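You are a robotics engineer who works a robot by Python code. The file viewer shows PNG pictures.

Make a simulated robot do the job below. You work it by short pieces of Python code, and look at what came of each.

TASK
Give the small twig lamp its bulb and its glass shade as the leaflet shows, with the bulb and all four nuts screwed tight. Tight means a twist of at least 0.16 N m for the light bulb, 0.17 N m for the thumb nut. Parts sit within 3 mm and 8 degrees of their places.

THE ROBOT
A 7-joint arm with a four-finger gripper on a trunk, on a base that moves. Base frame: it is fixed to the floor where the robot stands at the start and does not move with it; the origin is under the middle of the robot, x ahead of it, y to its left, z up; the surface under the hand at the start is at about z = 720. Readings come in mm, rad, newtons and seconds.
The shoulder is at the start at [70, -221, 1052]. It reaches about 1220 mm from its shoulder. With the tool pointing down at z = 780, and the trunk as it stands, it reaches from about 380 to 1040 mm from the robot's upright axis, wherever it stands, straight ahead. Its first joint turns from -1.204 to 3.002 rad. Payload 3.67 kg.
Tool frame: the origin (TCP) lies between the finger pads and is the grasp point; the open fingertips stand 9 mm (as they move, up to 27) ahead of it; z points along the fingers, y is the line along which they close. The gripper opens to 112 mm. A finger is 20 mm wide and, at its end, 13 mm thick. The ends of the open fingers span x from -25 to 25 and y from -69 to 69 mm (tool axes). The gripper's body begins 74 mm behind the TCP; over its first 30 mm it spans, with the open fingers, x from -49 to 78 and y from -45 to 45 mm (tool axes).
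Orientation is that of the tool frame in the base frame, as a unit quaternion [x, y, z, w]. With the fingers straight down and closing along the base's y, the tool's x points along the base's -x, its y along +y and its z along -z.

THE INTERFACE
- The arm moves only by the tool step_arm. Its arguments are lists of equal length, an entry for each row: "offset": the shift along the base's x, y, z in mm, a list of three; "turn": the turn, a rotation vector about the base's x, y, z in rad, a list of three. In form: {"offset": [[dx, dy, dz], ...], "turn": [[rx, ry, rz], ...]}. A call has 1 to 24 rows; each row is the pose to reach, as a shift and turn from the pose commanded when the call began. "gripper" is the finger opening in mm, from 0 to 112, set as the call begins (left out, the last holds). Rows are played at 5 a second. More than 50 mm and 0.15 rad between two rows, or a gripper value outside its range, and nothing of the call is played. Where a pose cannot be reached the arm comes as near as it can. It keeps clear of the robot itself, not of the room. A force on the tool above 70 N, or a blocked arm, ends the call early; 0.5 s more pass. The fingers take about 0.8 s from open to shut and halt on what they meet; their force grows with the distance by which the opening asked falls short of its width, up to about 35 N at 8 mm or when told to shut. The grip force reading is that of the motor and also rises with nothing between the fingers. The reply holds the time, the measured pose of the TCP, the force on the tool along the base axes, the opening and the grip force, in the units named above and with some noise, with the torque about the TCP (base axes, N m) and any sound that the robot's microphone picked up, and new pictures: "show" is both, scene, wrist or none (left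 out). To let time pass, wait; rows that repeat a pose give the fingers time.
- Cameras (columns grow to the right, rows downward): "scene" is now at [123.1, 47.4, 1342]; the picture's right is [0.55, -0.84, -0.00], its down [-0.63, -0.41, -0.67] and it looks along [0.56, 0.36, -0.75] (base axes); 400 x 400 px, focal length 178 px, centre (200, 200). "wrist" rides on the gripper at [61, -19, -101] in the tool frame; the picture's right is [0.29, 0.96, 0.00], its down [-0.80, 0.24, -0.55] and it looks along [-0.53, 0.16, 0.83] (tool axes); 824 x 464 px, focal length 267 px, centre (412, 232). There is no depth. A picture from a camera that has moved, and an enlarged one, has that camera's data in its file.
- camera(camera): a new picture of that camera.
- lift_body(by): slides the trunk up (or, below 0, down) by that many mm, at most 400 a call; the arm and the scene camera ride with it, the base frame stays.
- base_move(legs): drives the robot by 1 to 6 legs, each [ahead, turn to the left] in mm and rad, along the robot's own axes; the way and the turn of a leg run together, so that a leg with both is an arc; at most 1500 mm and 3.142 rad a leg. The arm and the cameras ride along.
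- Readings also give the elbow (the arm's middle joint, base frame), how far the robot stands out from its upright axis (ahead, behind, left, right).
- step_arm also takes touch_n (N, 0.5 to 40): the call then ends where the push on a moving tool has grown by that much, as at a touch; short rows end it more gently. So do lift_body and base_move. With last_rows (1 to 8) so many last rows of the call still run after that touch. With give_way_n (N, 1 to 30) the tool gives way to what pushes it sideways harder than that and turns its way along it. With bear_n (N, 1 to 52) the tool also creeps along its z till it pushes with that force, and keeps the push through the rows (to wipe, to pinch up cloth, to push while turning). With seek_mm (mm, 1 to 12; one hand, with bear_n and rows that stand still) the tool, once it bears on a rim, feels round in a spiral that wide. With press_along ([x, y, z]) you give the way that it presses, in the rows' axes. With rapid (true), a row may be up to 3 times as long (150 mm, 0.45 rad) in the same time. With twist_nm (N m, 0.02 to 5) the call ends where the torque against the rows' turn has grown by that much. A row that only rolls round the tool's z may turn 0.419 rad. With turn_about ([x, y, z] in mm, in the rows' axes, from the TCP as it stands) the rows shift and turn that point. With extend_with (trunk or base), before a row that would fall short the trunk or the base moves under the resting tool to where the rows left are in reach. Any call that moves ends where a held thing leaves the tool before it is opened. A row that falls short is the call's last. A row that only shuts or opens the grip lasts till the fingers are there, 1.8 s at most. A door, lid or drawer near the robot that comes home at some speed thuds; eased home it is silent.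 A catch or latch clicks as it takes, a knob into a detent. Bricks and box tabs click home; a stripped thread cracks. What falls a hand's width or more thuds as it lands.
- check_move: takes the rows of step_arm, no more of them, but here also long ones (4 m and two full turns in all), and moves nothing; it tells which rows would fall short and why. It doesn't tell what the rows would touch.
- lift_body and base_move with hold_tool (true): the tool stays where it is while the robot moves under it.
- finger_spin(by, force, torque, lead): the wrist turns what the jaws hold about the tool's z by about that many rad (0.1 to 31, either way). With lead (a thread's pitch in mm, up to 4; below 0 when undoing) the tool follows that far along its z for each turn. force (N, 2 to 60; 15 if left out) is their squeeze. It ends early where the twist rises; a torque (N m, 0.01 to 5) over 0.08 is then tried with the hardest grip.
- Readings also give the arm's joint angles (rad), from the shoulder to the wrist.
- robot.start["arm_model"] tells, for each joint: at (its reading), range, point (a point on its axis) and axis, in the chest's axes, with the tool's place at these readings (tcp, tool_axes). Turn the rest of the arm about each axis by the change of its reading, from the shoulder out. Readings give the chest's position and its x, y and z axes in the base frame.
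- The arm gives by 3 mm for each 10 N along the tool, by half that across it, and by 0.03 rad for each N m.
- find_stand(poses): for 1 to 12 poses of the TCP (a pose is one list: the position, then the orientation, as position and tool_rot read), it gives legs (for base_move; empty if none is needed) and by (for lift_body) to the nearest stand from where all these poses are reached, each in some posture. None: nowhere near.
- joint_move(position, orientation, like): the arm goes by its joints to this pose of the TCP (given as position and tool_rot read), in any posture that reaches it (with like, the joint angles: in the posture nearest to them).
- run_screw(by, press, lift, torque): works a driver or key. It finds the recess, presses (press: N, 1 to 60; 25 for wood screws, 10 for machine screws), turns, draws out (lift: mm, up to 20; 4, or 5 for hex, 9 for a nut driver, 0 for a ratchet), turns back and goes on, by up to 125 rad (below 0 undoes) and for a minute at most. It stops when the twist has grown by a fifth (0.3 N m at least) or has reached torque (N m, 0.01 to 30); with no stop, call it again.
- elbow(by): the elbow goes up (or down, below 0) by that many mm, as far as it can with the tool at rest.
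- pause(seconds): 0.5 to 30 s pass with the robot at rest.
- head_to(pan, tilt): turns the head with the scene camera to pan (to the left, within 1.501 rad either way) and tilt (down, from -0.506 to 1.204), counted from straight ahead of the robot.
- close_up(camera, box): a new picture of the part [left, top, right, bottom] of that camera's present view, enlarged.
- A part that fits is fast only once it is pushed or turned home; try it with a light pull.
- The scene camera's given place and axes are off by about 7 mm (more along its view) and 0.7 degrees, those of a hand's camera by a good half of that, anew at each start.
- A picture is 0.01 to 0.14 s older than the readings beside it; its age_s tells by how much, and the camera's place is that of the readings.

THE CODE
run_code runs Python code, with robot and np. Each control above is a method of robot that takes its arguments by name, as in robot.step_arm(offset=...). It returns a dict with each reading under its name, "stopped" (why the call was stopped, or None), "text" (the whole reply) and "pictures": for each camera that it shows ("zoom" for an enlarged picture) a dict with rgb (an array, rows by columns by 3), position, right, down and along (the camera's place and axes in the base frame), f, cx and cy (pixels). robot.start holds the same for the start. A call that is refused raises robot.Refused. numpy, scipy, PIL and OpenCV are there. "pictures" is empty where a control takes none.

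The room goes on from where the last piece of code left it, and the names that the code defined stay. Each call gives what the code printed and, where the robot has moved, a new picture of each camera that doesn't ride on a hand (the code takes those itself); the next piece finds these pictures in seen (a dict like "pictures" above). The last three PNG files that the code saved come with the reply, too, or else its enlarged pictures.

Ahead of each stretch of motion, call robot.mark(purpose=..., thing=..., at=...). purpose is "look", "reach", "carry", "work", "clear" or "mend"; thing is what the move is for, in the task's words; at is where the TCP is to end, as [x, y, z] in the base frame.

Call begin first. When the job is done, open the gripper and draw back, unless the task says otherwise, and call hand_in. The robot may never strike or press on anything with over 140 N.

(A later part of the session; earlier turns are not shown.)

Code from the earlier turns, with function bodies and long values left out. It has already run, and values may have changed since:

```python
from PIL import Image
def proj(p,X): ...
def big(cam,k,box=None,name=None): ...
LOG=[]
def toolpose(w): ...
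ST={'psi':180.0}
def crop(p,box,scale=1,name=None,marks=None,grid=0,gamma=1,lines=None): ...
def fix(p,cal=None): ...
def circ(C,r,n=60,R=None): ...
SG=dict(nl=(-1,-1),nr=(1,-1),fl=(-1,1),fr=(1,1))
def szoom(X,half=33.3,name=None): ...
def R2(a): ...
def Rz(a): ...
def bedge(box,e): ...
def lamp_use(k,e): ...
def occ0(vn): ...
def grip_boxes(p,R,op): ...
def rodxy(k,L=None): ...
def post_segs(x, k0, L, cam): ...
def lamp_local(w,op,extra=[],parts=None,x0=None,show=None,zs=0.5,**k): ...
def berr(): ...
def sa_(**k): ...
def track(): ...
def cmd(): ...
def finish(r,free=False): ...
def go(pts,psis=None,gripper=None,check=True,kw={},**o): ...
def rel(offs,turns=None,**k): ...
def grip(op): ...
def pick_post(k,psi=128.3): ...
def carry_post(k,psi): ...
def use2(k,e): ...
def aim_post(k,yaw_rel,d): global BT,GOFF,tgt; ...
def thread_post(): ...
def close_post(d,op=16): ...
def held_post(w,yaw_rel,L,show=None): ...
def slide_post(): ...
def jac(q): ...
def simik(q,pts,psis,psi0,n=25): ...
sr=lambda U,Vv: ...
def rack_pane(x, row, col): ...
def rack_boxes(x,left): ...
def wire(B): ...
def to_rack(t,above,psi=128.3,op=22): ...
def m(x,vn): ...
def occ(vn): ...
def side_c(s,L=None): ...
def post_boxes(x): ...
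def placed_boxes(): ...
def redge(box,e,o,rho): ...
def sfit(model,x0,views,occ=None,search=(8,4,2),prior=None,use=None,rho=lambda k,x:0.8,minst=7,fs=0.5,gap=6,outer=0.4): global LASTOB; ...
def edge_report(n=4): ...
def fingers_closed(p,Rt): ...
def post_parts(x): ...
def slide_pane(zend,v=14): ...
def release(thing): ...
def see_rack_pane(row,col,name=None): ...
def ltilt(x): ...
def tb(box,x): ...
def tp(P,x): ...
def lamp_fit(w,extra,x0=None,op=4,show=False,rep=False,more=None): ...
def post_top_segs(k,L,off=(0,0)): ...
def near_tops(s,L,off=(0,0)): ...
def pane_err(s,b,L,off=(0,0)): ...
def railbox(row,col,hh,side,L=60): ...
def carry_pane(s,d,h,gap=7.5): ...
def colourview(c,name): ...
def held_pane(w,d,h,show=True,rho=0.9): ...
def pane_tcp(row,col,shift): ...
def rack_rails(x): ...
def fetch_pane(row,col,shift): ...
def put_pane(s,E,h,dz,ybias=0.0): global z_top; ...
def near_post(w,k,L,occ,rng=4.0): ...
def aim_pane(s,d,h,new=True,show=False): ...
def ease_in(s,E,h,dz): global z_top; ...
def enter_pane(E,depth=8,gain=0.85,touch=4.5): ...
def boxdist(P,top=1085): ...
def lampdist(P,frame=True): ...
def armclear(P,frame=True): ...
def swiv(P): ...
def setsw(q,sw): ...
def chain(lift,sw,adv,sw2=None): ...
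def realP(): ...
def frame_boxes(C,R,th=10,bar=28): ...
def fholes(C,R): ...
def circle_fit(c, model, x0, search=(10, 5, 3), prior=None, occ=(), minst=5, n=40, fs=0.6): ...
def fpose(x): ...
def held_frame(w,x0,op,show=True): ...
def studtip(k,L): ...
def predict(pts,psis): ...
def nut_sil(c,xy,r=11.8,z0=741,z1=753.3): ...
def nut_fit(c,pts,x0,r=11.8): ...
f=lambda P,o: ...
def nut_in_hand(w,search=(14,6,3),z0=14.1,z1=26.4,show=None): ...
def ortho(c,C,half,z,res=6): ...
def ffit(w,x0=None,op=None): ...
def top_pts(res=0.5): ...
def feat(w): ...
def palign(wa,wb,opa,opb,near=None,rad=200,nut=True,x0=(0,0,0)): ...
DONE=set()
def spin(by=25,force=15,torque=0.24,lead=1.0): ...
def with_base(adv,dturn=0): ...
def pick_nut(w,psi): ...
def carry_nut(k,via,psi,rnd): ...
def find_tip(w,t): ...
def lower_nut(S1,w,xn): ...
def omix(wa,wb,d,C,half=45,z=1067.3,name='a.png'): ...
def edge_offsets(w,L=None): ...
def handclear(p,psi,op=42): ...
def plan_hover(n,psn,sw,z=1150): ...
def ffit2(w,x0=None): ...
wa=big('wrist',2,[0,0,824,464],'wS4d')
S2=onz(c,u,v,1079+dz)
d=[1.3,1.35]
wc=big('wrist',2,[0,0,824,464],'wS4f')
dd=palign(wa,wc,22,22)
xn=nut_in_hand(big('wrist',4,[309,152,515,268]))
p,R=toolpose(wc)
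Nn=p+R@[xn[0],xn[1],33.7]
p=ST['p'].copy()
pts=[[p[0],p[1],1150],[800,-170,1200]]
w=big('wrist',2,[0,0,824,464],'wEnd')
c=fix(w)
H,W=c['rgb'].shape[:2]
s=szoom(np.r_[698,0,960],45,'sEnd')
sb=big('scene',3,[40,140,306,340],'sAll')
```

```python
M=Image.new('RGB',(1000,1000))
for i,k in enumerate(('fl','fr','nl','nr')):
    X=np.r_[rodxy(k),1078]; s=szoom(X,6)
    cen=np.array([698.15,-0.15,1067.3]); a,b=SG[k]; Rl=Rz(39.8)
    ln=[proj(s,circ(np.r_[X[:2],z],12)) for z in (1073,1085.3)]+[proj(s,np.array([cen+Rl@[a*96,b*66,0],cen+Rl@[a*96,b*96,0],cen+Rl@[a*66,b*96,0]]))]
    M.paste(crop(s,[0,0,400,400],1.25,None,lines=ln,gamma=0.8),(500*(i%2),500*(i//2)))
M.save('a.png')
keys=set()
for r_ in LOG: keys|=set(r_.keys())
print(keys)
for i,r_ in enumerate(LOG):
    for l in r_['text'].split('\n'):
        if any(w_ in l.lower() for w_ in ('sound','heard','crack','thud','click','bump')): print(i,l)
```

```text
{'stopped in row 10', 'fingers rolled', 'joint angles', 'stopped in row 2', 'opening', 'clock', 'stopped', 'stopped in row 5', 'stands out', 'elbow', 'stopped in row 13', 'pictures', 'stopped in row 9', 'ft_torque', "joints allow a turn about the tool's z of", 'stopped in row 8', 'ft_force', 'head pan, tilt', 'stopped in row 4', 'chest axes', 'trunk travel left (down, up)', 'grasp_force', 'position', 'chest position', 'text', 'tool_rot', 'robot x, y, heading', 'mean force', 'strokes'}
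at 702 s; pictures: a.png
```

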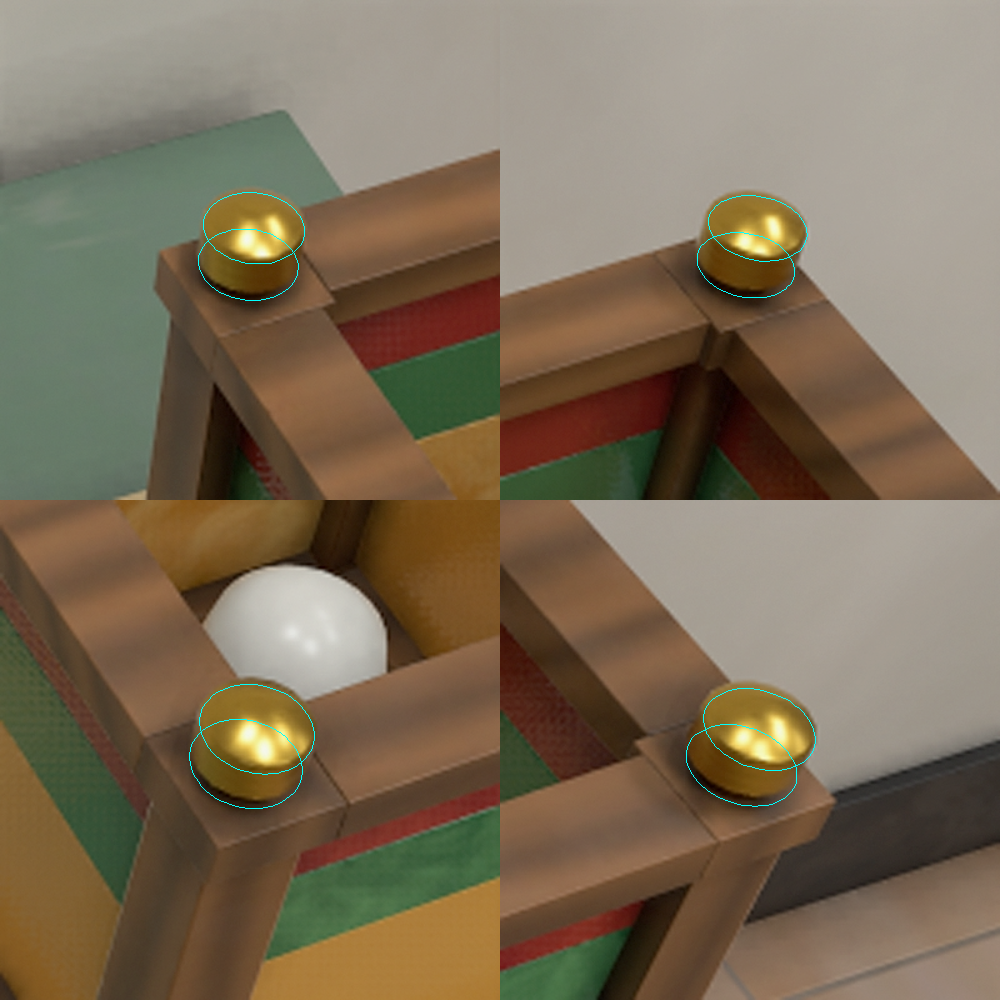

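Request:
hand_in()

```text
Handed in.
```

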